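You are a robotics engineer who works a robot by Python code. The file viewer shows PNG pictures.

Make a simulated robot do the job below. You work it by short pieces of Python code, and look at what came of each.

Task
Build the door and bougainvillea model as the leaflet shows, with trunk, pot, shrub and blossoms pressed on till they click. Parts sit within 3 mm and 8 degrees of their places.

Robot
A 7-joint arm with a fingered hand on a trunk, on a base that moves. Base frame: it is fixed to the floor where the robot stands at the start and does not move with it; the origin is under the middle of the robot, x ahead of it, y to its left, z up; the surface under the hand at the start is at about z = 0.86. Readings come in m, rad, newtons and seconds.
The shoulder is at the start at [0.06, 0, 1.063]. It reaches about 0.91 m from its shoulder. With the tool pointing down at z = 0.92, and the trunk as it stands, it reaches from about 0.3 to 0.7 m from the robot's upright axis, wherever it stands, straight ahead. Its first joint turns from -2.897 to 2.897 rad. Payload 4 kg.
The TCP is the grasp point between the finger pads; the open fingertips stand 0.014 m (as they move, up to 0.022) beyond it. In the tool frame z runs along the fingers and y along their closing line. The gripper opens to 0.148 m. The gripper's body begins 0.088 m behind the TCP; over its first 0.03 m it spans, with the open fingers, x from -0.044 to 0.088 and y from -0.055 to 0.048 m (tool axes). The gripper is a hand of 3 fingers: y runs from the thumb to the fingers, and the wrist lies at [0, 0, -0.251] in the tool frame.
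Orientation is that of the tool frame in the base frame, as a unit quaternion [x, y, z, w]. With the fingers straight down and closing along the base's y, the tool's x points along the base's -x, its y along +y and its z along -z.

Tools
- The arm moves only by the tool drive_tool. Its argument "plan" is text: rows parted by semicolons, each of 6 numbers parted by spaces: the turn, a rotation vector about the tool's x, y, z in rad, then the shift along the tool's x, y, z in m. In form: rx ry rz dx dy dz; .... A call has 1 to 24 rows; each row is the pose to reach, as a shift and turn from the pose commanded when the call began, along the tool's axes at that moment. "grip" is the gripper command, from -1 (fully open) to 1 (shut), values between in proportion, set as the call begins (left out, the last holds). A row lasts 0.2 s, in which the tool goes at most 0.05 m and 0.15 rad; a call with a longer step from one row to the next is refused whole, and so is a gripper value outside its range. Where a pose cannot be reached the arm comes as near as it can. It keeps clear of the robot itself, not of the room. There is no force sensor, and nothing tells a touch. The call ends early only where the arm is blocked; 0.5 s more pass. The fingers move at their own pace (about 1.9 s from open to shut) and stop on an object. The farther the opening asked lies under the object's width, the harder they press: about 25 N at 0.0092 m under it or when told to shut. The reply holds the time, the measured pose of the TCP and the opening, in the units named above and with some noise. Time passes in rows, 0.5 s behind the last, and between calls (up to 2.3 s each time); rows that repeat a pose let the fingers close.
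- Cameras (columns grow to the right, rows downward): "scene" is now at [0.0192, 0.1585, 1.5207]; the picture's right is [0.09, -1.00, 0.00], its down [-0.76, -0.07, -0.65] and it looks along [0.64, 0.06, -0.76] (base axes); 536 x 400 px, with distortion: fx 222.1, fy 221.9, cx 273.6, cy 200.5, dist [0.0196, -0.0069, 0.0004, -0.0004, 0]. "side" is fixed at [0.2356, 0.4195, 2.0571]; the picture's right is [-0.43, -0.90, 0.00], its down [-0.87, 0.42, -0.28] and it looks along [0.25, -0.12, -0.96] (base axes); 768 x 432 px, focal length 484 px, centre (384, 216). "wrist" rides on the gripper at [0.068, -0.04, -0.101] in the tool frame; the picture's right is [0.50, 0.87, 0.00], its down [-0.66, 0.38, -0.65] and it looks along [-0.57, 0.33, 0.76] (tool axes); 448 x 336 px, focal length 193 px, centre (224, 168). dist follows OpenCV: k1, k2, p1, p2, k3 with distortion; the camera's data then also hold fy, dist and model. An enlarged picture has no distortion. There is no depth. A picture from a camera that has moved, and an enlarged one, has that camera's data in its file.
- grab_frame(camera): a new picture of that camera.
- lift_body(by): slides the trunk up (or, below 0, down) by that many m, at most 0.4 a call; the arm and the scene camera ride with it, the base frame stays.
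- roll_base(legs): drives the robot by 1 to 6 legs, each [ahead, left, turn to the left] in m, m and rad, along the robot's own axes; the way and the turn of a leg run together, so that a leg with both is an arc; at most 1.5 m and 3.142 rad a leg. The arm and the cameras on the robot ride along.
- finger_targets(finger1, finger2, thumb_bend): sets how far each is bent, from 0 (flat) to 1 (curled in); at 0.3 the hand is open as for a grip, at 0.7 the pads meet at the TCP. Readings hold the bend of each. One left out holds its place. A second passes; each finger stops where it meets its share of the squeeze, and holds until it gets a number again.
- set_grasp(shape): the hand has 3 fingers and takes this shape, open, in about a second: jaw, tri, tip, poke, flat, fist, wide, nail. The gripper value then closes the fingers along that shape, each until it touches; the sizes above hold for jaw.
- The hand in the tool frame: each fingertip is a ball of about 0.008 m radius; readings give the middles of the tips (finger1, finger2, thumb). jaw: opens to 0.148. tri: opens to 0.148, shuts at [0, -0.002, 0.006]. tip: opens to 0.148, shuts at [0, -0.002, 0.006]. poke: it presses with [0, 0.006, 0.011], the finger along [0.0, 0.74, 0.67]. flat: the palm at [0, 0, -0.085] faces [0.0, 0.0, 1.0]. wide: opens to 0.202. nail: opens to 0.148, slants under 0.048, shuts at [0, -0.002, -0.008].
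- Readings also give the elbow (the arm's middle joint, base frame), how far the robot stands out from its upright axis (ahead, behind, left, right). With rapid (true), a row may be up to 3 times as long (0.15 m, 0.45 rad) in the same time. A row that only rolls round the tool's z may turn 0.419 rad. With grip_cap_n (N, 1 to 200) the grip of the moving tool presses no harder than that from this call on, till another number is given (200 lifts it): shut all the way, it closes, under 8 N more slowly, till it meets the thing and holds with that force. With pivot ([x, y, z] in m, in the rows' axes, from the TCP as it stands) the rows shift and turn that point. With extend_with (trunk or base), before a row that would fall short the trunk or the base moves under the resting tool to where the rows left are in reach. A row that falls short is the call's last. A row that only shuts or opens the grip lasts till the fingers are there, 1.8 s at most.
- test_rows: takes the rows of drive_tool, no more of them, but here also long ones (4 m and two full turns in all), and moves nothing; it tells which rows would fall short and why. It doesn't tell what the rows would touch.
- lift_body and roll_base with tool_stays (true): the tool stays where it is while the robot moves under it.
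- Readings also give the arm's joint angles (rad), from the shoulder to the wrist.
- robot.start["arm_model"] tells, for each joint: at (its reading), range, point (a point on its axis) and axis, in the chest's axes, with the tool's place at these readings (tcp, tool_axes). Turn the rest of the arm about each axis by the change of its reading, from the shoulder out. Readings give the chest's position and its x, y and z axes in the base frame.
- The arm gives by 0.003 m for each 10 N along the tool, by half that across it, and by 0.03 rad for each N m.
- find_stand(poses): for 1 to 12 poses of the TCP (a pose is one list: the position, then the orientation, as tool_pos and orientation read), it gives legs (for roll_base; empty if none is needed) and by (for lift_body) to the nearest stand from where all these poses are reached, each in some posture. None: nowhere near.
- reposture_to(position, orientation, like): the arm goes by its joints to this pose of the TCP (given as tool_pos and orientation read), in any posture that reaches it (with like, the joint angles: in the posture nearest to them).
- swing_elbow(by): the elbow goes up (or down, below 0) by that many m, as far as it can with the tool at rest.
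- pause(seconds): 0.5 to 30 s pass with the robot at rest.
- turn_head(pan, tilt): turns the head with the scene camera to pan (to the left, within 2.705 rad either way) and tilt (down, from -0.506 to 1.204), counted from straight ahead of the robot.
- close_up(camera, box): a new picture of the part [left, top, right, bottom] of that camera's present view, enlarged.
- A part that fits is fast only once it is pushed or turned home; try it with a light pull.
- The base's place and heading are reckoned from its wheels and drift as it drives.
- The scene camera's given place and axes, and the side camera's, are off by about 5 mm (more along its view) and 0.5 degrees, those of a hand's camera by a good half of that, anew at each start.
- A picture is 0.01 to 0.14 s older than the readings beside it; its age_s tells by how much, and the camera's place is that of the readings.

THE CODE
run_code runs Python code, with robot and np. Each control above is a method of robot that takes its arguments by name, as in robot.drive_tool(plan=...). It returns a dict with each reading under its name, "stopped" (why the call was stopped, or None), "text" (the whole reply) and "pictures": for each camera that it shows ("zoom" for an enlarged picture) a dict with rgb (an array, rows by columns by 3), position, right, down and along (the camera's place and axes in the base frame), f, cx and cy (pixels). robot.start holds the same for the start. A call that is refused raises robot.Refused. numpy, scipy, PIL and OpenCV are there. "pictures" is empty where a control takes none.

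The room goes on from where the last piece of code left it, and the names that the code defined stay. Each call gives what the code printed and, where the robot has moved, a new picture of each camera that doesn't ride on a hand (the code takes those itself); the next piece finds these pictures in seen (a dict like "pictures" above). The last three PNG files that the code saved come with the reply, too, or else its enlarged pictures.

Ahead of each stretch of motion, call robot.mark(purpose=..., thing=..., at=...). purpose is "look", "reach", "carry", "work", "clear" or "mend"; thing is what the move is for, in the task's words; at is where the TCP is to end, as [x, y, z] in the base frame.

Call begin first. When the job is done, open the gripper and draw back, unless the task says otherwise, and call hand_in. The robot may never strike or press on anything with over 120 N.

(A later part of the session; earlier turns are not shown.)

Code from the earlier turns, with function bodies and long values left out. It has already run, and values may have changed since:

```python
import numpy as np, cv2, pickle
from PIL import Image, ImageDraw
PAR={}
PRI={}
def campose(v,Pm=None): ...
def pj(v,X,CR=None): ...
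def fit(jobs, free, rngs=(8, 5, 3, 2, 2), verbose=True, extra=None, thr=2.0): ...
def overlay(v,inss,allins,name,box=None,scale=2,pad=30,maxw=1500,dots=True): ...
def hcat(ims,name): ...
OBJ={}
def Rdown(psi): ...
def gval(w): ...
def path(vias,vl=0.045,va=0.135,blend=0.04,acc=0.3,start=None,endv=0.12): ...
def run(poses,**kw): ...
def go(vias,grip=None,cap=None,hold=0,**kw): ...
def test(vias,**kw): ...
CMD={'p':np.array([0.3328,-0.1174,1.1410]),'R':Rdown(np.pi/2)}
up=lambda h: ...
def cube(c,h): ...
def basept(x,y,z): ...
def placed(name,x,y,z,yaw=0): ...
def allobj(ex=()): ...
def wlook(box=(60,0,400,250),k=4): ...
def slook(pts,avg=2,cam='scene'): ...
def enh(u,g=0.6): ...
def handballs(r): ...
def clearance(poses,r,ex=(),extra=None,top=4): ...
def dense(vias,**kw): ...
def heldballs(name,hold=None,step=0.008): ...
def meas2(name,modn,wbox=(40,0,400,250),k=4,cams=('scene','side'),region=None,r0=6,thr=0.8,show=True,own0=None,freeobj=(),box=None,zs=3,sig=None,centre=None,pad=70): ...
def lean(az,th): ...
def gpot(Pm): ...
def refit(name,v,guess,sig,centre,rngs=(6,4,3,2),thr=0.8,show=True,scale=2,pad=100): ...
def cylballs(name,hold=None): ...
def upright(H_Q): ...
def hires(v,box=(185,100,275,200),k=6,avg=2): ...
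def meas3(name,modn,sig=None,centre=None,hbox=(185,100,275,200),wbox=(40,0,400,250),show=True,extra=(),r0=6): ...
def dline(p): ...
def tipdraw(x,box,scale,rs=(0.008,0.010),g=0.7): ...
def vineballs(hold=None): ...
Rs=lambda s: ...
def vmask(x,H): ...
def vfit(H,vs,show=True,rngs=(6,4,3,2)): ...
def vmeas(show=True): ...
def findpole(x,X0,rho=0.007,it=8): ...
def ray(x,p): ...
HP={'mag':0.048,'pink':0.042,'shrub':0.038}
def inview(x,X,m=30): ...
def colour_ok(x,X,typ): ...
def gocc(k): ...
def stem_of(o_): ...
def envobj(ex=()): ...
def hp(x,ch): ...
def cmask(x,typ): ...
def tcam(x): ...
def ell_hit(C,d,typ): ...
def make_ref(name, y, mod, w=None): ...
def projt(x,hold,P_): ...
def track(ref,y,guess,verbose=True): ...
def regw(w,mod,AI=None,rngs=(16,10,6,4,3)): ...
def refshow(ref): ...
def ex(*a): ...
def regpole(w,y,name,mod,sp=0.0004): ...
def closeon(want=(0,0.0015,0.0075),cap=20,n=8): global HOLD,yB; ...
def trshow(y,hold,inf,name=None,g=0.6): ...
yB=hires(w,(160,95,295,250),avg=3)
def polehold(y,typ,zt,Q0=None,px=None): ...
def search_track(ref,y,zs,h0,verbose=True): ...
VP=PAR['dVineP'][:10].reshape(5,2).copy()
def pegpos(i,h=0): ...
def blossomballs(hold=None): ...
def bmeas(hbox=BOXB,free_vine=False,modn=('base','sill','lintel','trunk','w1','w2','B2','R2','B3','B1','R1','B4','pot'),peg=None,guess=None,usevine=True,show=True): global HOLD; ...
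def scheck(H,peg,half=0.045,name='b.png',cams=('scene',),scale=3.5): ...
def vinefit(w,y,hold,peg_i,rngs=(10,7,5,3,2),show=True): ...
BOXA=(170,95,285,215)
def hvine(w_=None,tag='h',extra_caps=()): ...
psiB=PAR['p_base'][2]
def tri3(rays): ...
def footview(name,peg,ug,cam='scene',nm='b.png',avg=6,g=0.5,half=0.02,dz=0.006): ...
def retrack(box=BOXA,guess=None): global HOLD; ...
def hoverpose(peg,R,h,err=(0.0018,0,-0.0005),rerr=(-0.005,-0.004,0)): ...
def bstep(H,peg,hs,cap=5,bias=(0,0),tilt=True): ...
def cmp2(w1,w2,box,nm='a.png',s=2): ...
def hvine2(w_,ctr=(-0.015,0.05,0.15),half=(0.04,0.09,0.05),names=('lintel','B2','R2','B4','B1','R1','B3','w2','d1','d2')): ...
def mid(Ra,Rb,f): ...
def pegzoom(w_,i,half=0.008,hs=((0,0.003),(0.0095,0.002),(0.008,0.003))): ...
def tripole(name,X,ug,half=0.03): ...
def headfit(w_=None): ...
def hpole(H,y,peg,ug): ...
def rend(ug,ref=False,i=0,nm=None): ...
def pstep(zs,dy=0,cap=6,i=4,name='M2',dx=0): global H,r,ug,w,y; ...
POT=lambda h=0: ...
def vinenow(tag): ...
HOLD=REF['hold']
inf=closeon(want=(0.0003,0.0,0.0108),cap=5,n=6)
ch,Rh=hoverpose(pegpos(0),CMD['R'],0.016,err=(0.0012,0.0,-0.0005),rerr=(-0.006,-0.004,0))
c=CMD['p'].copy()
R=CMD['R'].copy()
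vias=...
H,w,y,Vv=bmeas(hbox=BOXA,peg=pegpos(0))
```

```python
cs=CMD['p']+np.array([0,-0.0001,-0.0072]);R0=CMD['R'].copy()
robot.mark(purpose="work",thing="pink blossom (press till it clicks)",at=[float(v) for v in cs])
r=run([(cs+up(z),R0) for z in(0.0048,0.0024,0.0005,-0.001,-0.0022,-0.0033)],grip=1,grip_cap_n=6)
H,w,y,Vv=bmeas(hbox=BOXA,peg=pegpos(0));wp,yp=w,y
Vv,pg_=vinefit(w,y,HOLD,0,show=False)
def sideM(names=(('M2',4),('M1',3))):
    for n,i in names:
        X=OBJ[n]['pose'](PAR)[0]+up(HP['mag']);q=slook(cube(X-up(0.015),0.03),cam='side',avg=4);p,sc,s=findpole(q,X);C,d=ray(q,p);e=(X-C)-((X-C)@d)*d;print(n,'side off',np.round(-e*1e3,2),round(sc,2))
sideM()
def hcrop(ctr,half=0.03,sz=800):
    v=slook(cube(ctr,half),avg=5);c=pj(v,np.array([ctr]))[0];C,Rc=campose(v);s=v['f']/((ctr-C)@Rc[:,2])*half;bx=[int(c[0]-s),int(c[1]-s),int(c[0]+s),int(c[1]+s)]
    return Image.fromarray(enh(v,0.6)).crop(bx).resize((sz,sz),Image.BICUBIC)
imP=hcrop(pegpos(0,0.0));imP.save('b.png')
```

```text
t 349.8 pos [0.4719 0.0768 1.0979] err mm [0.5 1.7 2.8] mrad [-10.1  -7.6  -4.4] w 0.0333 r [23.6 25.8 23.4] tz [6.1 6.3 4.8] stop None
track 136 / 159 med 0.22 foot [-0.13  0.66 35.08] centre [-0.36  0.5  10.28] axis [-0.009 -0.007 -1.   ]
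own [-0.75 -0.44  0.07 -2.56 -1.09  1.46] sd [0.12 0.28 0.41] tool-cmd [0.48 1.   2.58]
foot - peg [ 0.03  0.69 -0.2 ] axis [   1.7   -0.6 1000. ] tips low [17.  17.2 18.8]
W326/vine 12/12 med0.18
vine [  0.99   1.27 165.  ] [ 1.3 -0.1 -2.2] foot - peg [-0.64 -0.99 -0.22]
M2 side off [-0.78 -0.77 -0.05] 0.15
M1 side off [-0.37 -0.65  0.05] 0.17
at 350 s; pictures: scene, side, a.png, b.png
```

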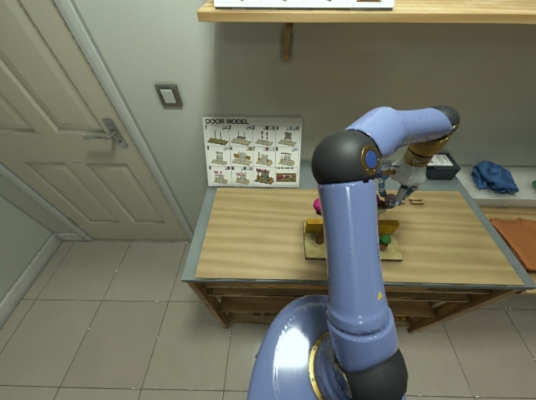

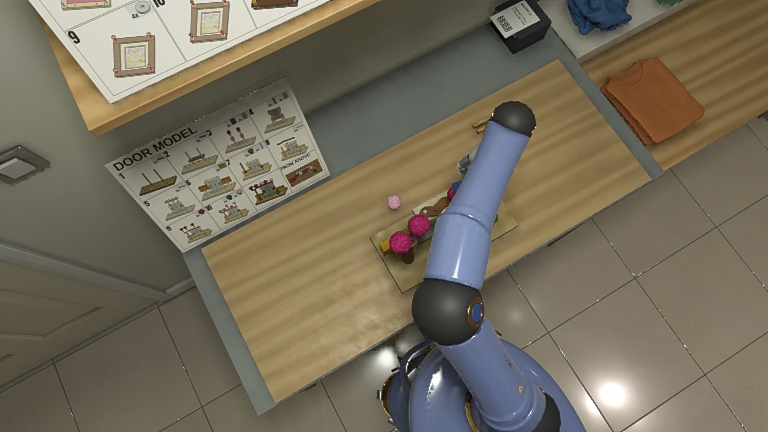

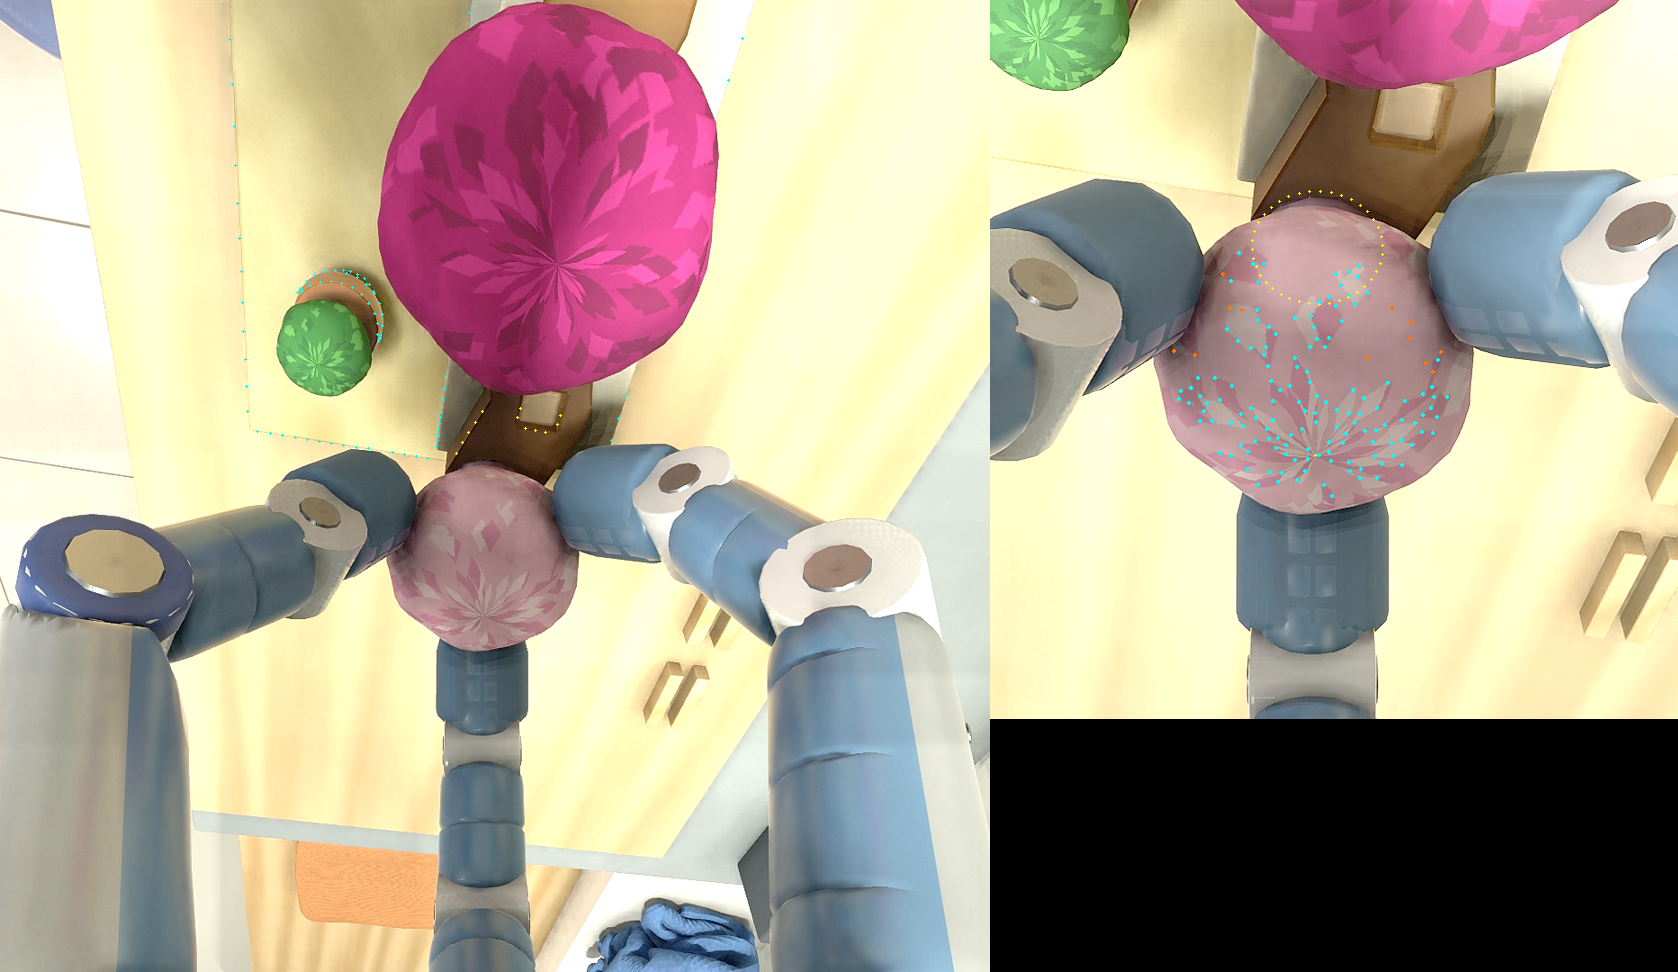

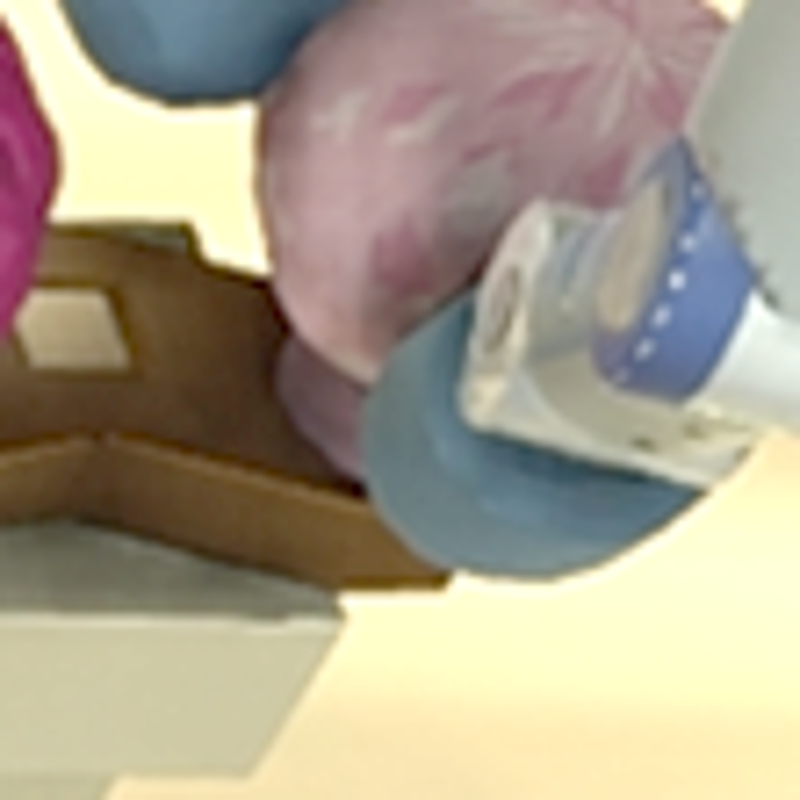

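```python
robot.mark(purpose="work",thing="pink blossom (light pull)",at=[float(v) for v in cs+up(0.003)])
r=run([(cs+up(z),R0) for z in(-0.001,0.0012,0.003)],grip=1,grip_cap_n=5)
H,w,y,Vv=bmeas(hbox=BOXA,peg=pegpos(0),usevine=False,show=False)
imQ=hcrop(pegpos(0,0.0));hcat([imP,imQ],'b.png');cmp2(wp,w,(450,0,1050,800),s=1.5)
```

```text
t 350.7 pos [0.4712 0.0766 1.1005] err mm [-0.2  1.5 -0.9] mrad [-9.7 -4.8 -4.4] w 0.033 r [23.6 25.8 22.6] tz [6.1 6.3 5.7] stop None
track 137 / 159 med 0.19 foot [-0.76  0.46 36.64] centre [-0.43  0.75 11.84] axis [ 0.013  0.012 -1.   ]
own [ 1.23 -0.31 -0.34 -0.7  -0.42  1.16] sd [0.15 0.38 0.43] tool-cmd [ 1.14  1.11 -0.53]
foot - peg [0.2  0.33 1.44] axis [ 28.7  11.4 999.5] tips low [20.2 20.3 21.1]
at 351 s; pictures: scene, side, b.png, a.png
```

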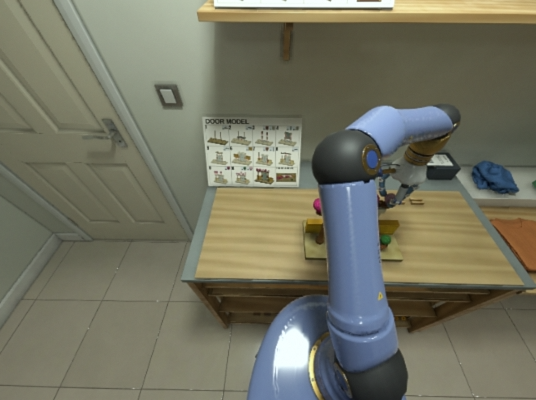

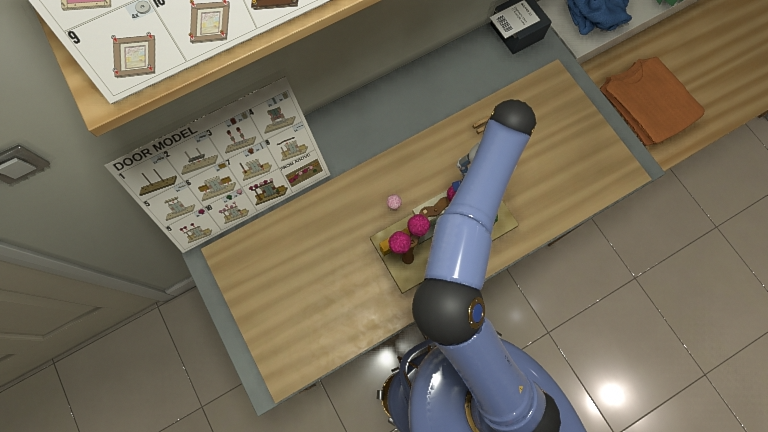

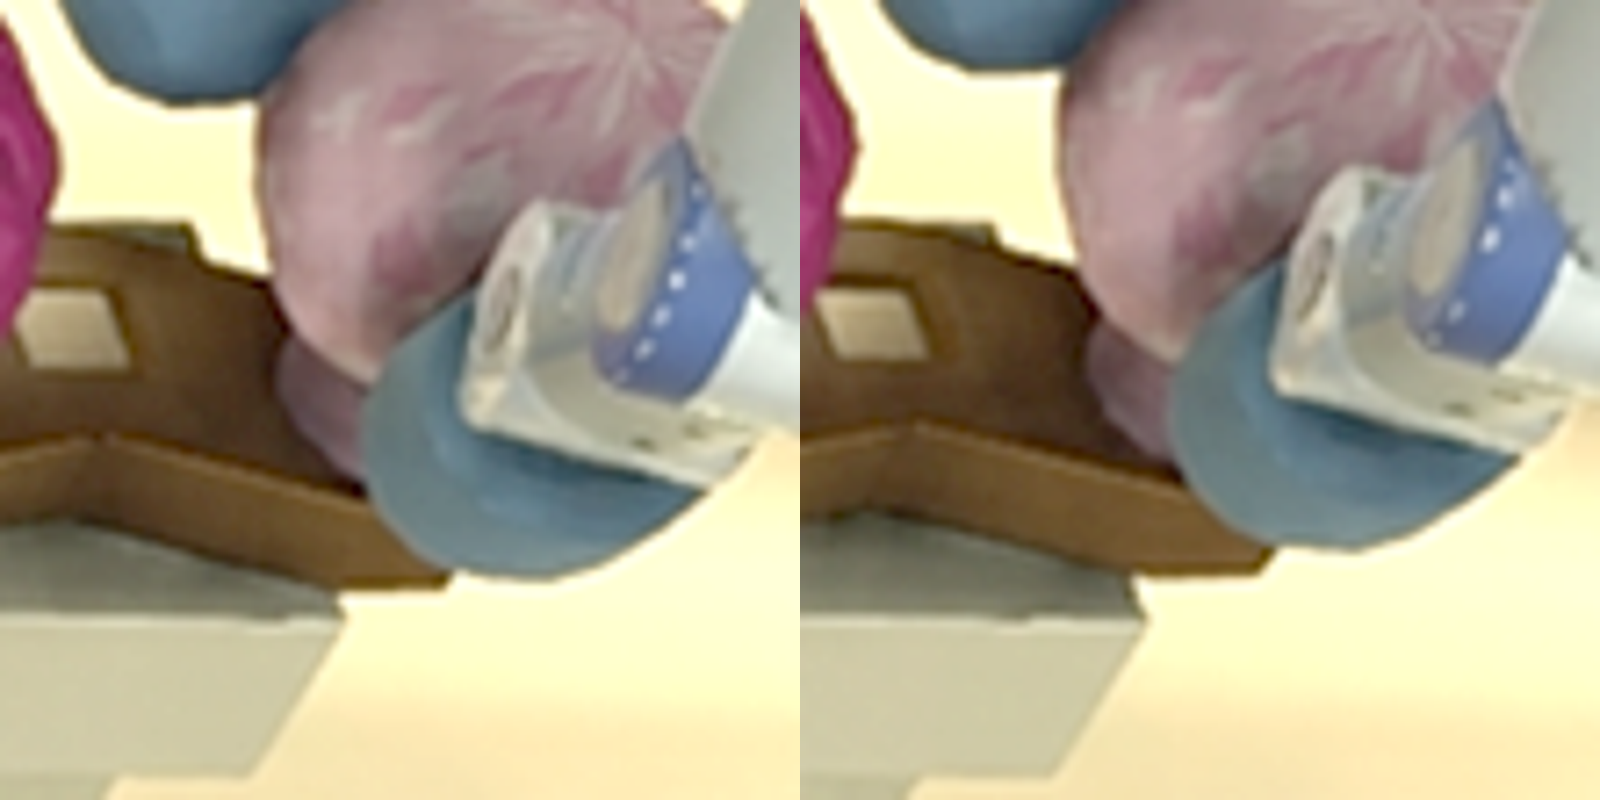

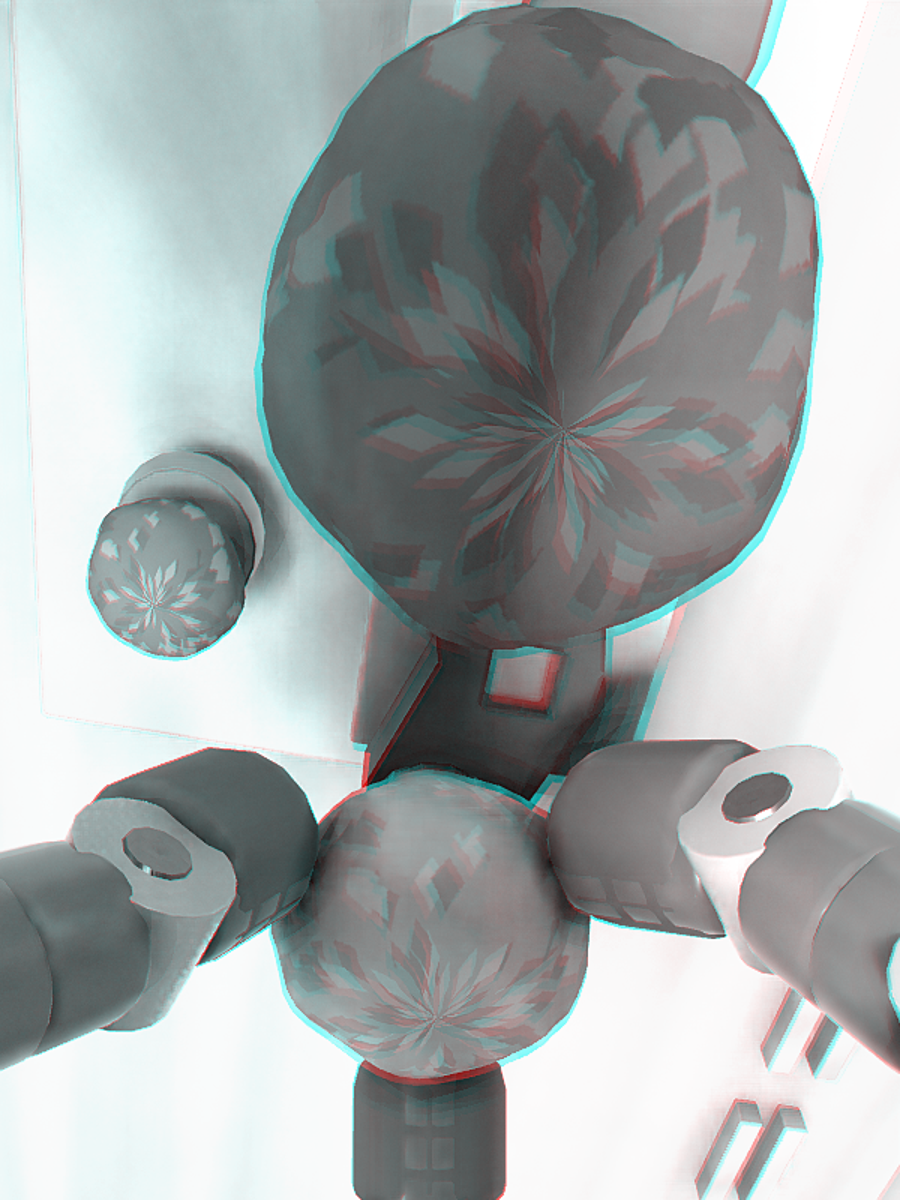

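```python
placed('K2',VP[0][0]+0.0002,VP[0][1]-0.0002,0.175)
tK=OBJ['K1']['pose'](PAR)[0]
for ps in(-20,-5,8,20):
    Rr=Rdown(psiB+np.radians(ps));g_=tK+up(0.0248+0.011)
    print('pick',ps,end=' ');clearance([(g_+up(h),Rr) for h in np.arange(0,0.2,0.01)],0.037,ex=('vinesolid','K1'))
for ps in(0,4,8,12,16):
    Rr=Rdown(psiB+np.radians(ps));tc=pegpos(2,0.0248+0.0105)
    for rr in(0.0245,0.030):
        print('place',ps,rr,end=' ');clearance([(tc+up(h),Rr) for h in(-0.002,0,0.005,0.01,0.02,0.03)],rr,ex=('vinesolid','K1','vine'),top=2)
```

```text
pick -20 clearance mm: [(5.8, 'base', 0), (15.5, 'lintel', 10), (17.5, 'w1', 1), (20.7, 'sill', 0)]
pick -5 clearance mm: [(4.0, 'base', 0), (6.3, 'lintel', 10), (12.3, 'B2', 0), (12.5, 'R2', 1)]
pick 8 clearance mm: [(4.2, 'base', 0), (6.6, 'lintel', 10), (11.7, 'B2', 0), (12.0, 'R2', 1)]
pick 20 clearance mm: [(5.8, 'base', 0), (9.6, 'lintel', 10), (14.8, 'B2', 0), (14.9, 'R2', 1)]
place 0 0.0245 clearance mm: [(-2.8, 'M3', 0), (7.1, 'M1', 0)]
place 0 0.03 clearance mm: [(-5.0, 'M3', 0), (6.1, 'M1', 0)]
place 4 0.0245 clearance mm: [(-1.3, 'M3', 0), (5.5, 'M1', 0)]
place 4 0.03 clearance mm: [(-3.1, 'M3', 0), (4.1, 'M1', 0)]
place 8 0.0245 clearance mm: [(0.2, 'M3', 0), (3.8, 'M1', 0)]
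place 8 0.03 clearance mm: [(-1.2, 'M3', 0), (2.2, 'M1', 0)]
place 12 0.0245 clearance mm: [(1.8, 'M3', 0), (2.1, 'M1', 0)]
place 12 0.03 clearance mm: [(0.3, 'M1', 0), (0.8, 'M3', 0)]
place 16 0.0245 clearance mm: [(0.6, 'M1', 0), (3.5, 'M3', 0)]
place 16 0.03 clearance mm: [(-1.5, 'M1', 0), (2.8, 'M3', 0)]
at 351 s; pictures: none, as the robot has not moved
```

```python
r=run([(cs+up(0.0015),R0),(cs+up(0.0002),R0)],grip=1,grip_cap_n=5)
c0=cs+up(0.0002);c1=c0+up(0.038)
robot.mark(purpose="clear",thing="pink blossom",at=[float(v) for v in c1])
r=run([(c0,R0)]+path([(c1,R0)]),grip=gval(0.058),grip_cap_n=30)
R4=Rdown(psiB+np.radians(-27))
gp=tK+up(0.0248+0.0135)+np.array([-0.0012,0.0,0.001])
vias=[(np.array([0.53,0.125,1.135]),R4),(gp+np.array([0.006,-0.02,0.16]),R4),(gp+np.array([0.001,0,0.06]),R4),(gp,R4)]
o=clearance(dense(vias),0.037,ex=('vinesolid',),top=7);test(vias)
imQ=hcrop(pegpos(0,0.012),half=0.04);imQ.save('b.png')
```

```text
t 351.3 pos [0.4731 0.0775 1.1004] err mm [1.7 2.4 1.8] mrad [-8.5 -6.4 -4.4] w 0.0329 r [23.6 25.8 22.6] tz [6.1 6.3 5.7] stop None
t 353.7 pos [0.4712 0.0784 1.1375] err mm [-0.2  3.3  0.9] mrad [-8.5 -6.4 -4.4] w 0.0574 r [36.  36.7 36.7] tz [5.3 6.5 6. ] stop None
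clearance mm: [(6.2, 'K1', 43), (8.3, 'base', 43), (9.3, 'M3', 8), (17.4, 'lintel', 29), (19.4, 'w1', 42), (24.1, 'K2', 1), (25.0, 'sill', 43)]
every row is in reach
fingertips at the last pose, as now bent (base frame): [[0.599, 0.25, 0.899], [0.575, 0.191, 0.899], [0.536, 0.242, 0.899]]
at 354 s; pictures: scene, side, b.png
```

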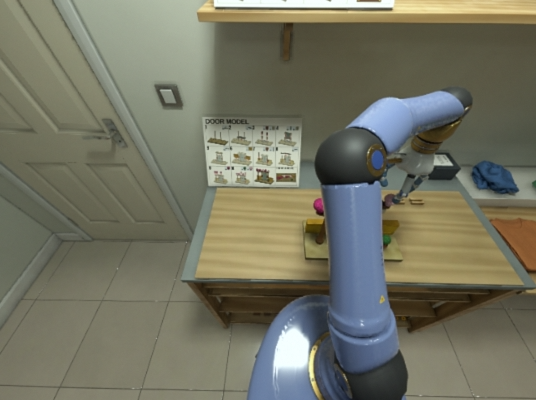

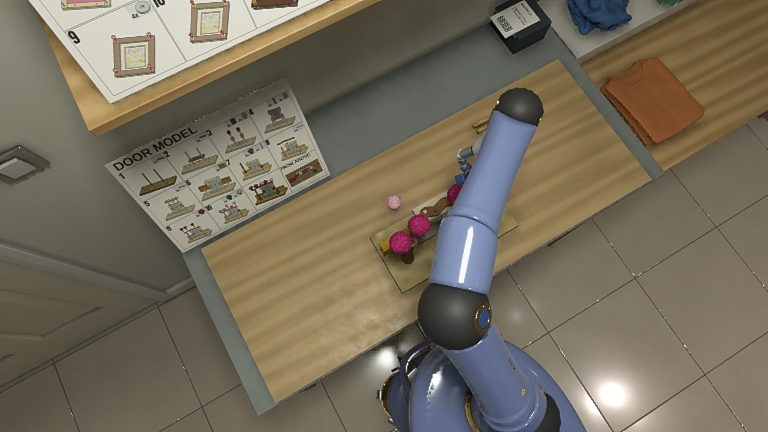

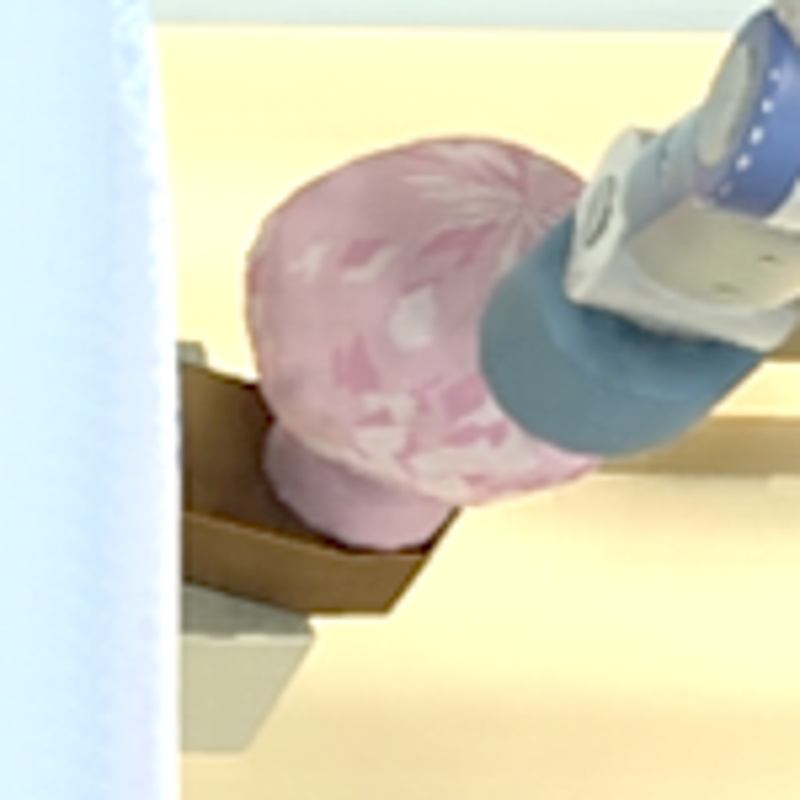

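```python
vias=[(np.array([0.538,0.112,1.138]),R4),(gp+np.array([0.006,-0.02,0.16]),R4),(gp+np.array([0.001,0,0.06]),R4),(gp,R4)]
o=clearance(dense(vias),0.037,ex=('vinesolid',),top=5)
robot.mark(purpose="reach",thing="pink blossom",at=[float(v) for v in gp])
r=go(vias)
w=wlook((40,0,400,260),k=4); yA=hires(w,BOXA,avg=3)
regpole(w,yA,'K1',envobj()); REF=make_ref('K1',yA,None); HOLD=REF['hold']
print(np.round(HOLD[0]*1e3,2),np.round((HOLD[0]+HOLD[1]@up(0.0248))*1e3,2),len(REF['P']))
hh,inf=track(REF,yA,HOLD)
hcat([overlay(dict(w,rgb=enh(w,0.9)),envobj()+[OBJ['K1']],allobj(),None,box=[0,0,1440,1040],scale=0.75,maxw=1200),trshow(yA,HOLD,inf)],'a.png')
```

```text
clearance mm: [(6.2, 'K1', 44), (8.3, 'base', 44), (15.4, 'M3', 8), (17.4, 'lintel', 30), (19.4, 'w1', 43)]
t 356.3 pos [0.5668 0.2309 0.9038] err mm [ 2.4 -1.  -1.7] mrad [-5.6  1.1 -6.1] w 0.0573 r [36.  36.7 36.7] tz [5.3 6.5 6. ] stop None
pole only [ 1.12 -1.03  0.71  0.02  0.01  0.01] prior [ 0.97 -0.24  0.41]
W335/base 20/39 med1.17; W335/sill 36/48 med0.39; W335/B1 10/12 med0.34; W335/R2 3/4 med0.53; W335/w1 22/27 med0.45
with edges [ 1.07 -1.47  0.57 -1.02  0.32  1.32] [0.09 0.14 0.16 0.86 1.49 0.6 ]
tool-cmd [ 1.55 -2.02 -1.94]
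pole score 0.15 off [-0.13 -0.06  0.  ]
[ 1.87 -1.3  37.34] [ 1.71 -1.24 12.54] 158
track 158 / 158 med 0.0 foot [ 1.87 -1.3  37.34] centre [ 1.71 -1.24 12.54] axis [-0.007  0.003 -1.   ]
at 356 s; pictures: scene, side, a.png
```

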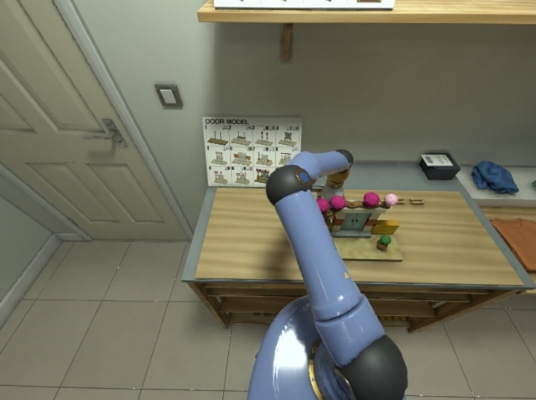

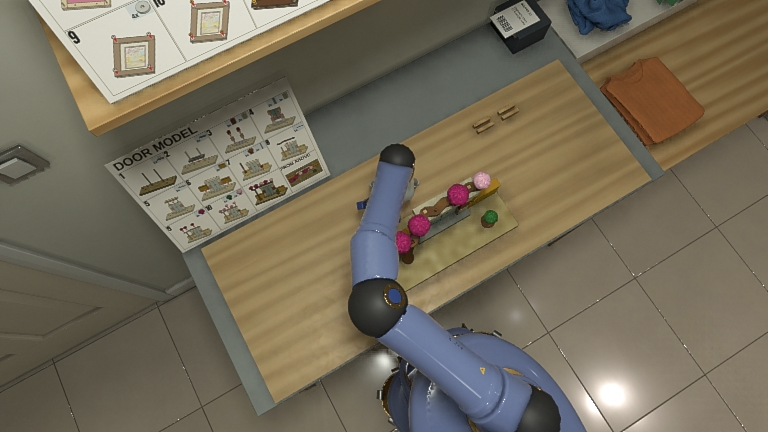

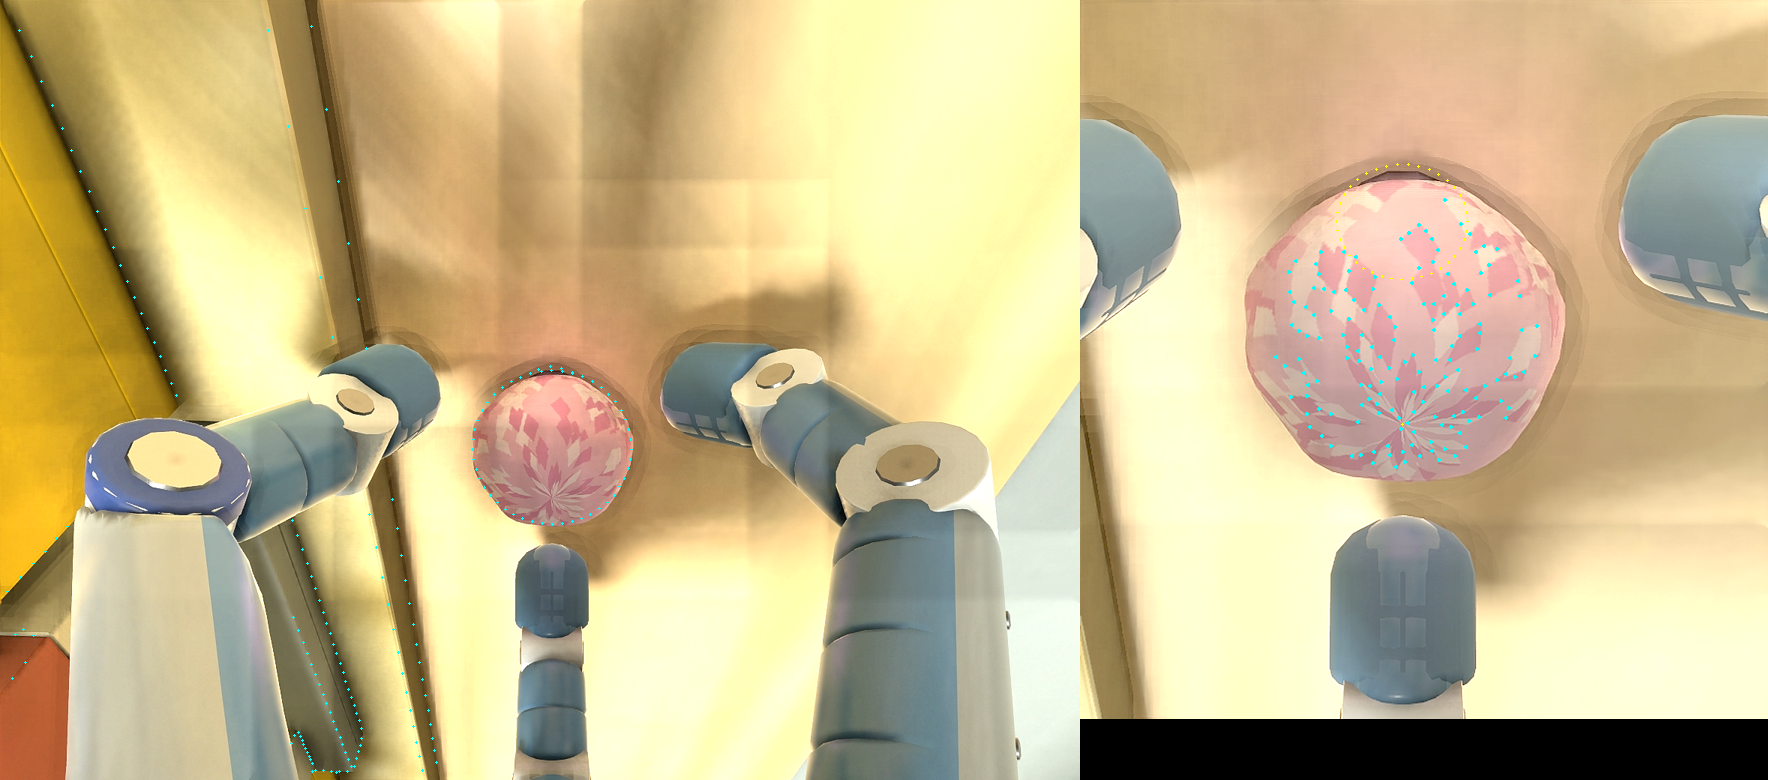

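```python
inf=closeon(want=(0.0003,0.0,0.0113),cap=5,n=6)
trshow(yB,HOLD,inf).save('a.png')
u_=slook(cube(basept(-0.02,0.0,0.12),(0.07,0.15,0.12)),avg=3)
fit([(u_,[OBJ[n] for n in('sill','lintel','B1','R1','B2','R2','B3','B4','d1','d2','w2','pot')],allobj())],[u_['own']],rngs=(4,3,2),verbose=False)
us=slook(cube(basept(-0.02,0.0,0.12),(0.07,0.15,0.12)),cam='side',avg=3)
Vv=vinenow('_chk4')
for n,i in(('M3',1),('M1',3)): tripole(n,pegpos(i)+up(HP['mag']),u_)
ims=[]
for cam in('scene','side'):
    q=slook(cube(pegpos(2)+up(0.005),0.02),cam=cam,avg=8)
    if cam=='scene': PAR[q['own']][:]=PAR[u_['own']]
    ims.append(pegzoom(q,2,hs=((0,0.003),(0.0095,0.0016),(0.008,0.003))))
hcat(ims,'b.png')
```

```text
t 357.9 pos [0.5661 0.2335 0.9045] err mm [ 2.3 -0.2  0.2] mrad [-5.6  1.1 -6.1] w 0.032 r [22.6 23.6 24.4] tz [6.8 5.8 5.5] stop None
track 150 / 158 med 0.18 foot [ 0.11 -1.2  36.33] centre [ 0.12 -1.54 11.53] axis [ 0.    -0.014 -1.   ]
SC339/vine 114/122 med0.31; SI340/vine 96/103 med0.27
[  0.26  -0.56 165.06] [3.3 0.3 3. ] [0.09 0.09 0.19 1.24 2.32 1.95]
0 [ 0.35 -0.22 -0.08]
1 [ 0.04 -0.23  0.03]
2 [-0.22 -0.23  0.12]
3 [-0.49 -0.31  0.22]
4 [-0.75 -0.37  0.32]
M3 scene off [-0.1   0.07 -0.13] score 0.33
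M3 side off [ 0.23 -0.01  0.06] score 0.19
M3 tri - expected [ 0.42 -0.23 -0.69]
M1 scene off [-0.32 -0.84 -0.02] score 0.28
M1 side off [-0.26 -0.63  0.06] score 0.16
M1 tri - expected [-0.24 -0.76 -0.11]
px/mm 43.75
px/mm 43.75
at 358 s; pictures: scene, side, a.png, b.png
```

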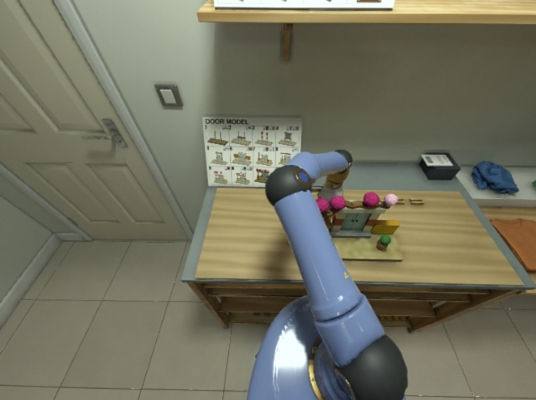

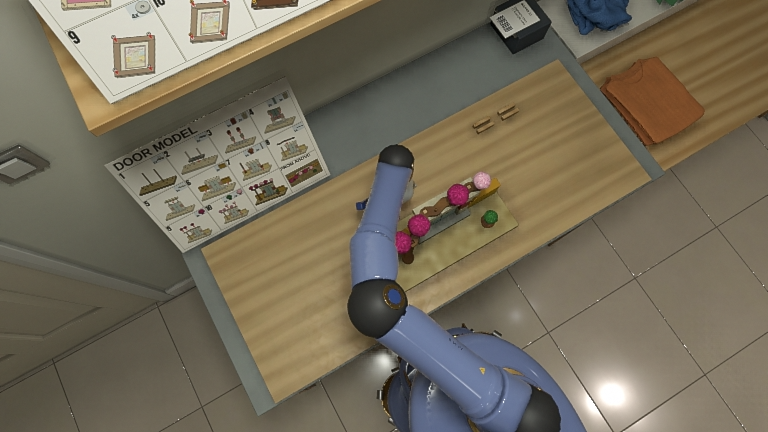

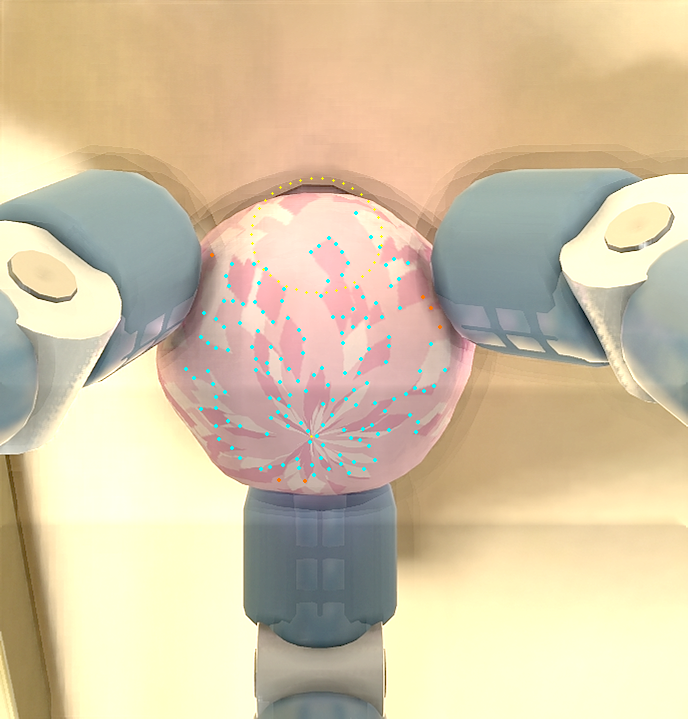

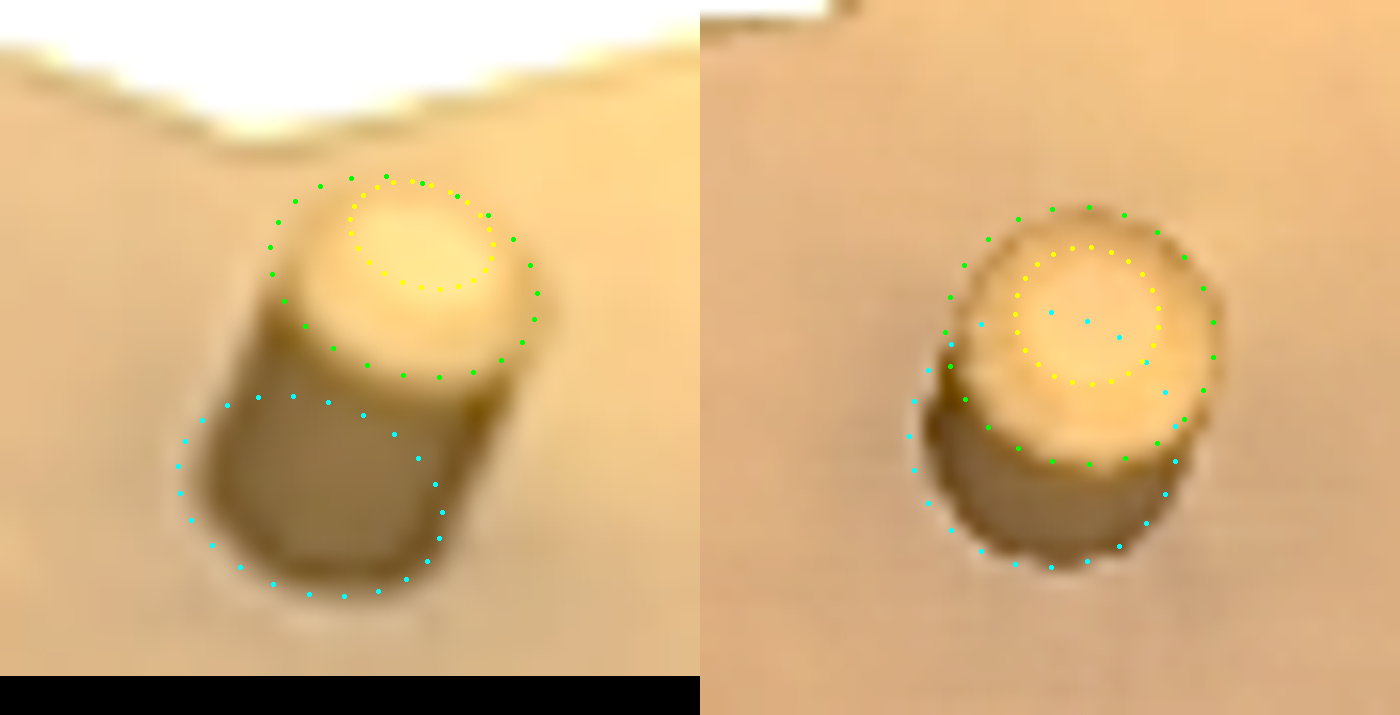

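```python
PAR['m_vine'][:]=[0.0003,-0.0006,0.165,0.003,0.002,0.0];PRI['m_vine'][0][:]=PAR['m_vine']
placed('M1',VP[3][0]+0.0,VP[3][1]-0.001,0.1751);placed('M3',VP[1][0]+0.0004,VP[1][1]-0.0005,0.175);placed('M2',VP[4][0]+0.0,VP[4][1]-0.0005,0.1751)
R5=Rdown(psiB+np.radians(12.3))
ch,Rh=hoverpose(pegpos(2),R5,0.018,err=(0.0008,0.0008,-0.0008),rerr=(-0.006,-0.004,-0.003))
c=CMD['p'].copy();R=CMD['R'].copy()
vias=[(c+np.array([0,0,0.012]),R),(c+np.array([0.004,-0.005,0.12]),mid(R,Rh,0.35)),(np.array([0.545,0.21,1.135]),mid(R,Rh,0.9)),(ch+np.array([0.008,0.001,0.022]),Rh),(ch,Rh)]
clearance(dense(vias),0.024,ex=('vinesolid','K1'),extra=blossomballs(),top=6);print(ch);test(vias)
D=path(vias);print(np.round([p for p,_ in D],4)[-6:])
clearance([(ch+np.array([0.0008,0.0008,-0.0008-h]),Rh) for h in(0,0.009,0.018)],0.024,ex=('vinesolid','K1','vine'))
```

```text
clearance mm: [(7.7, 'M3', 40), (10.5, 'M1', 40), (11.0, 'vine', 40), (17.2, 'lintel', 14), (21.1, 'base', 0), (26.5, 'B3', 11)]
[0.4626 0.1878 1.1181]
every row is in reach
fingertips at the last pose, as now bent (base frame): [[0.472, 0.208, 1.111], [0.484, 0.169, 1.111], [0.443, 0.179, 1.112]]
[[0.5531 0.2166 1.0957]
 [0.5404 0.21   1.1232]
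 [0.504  0.1983 1.1378]
 [0.4749 0.1903 1.1356]
 [0.4643 0.188  1.1229]
 [0.4626 0.1878 1.1181]]
clearance mm: [(3.8, 'M3', 2), (4.0, 'M1', 2), (21.2, 'base', 2), (30.3, 'lintel', 2)]
at 358 s; pictures: scene, side
```

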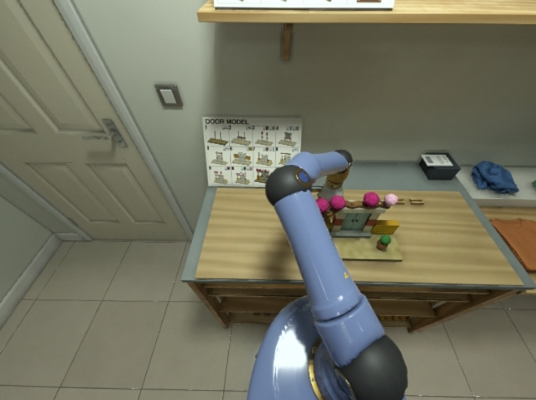

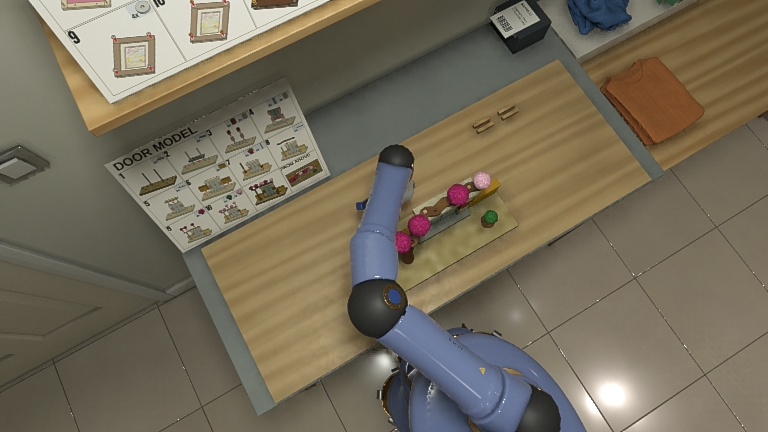

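```python
robot.mark(purpose="carry",thing="pink blossom",at=[float(v) for v in ch-up(0.018)])
r=go(vias,grip=1,cap=5,vl=0.037)
H,w,y,Vv=bmeas(hbox=BOXA,peg=pegpos(2))
Vv,pg_=vinefit(w,y,HOLD,2,show=False)
scheck(H,pegpos(2),scale=2.5)
```

```text
t 360.7 pos [0.4627 0.19   1.1166] err mm [ 0.1  2.1 -1.5] mrad [-5.6 -5.1 -3.5] w 0.032 r [23.6 23.6 24.2] tz [5.6 5.8 5.7] stop None
track 136 / 158 med 0.25 foot [ 0.2  -1.37 36.63] centre [ 0.1  -1.29 11.83] axis [-0.004  0.003 -1.   ]
own [ 0.86 -0.86  0.22 -0.08 -0.52 -0.24] sd [0.12 0.09 0.21] tool-cmd [ 0.83  0.32 -1.19]
foot - peg [-0.09 -0.44 17.31] axis [ 14.8  -0.5 999.9] tips low [36.7 36.5 37. ]
W347/vine 27/32 med0.51
vine [ -0.14  -0.4  165.37] [ 4.  -0.1  2.6] foot - peg [ 0.34 -0.62 16.87]
at 361 s; pictures: scene, side, a.png, b.png
```

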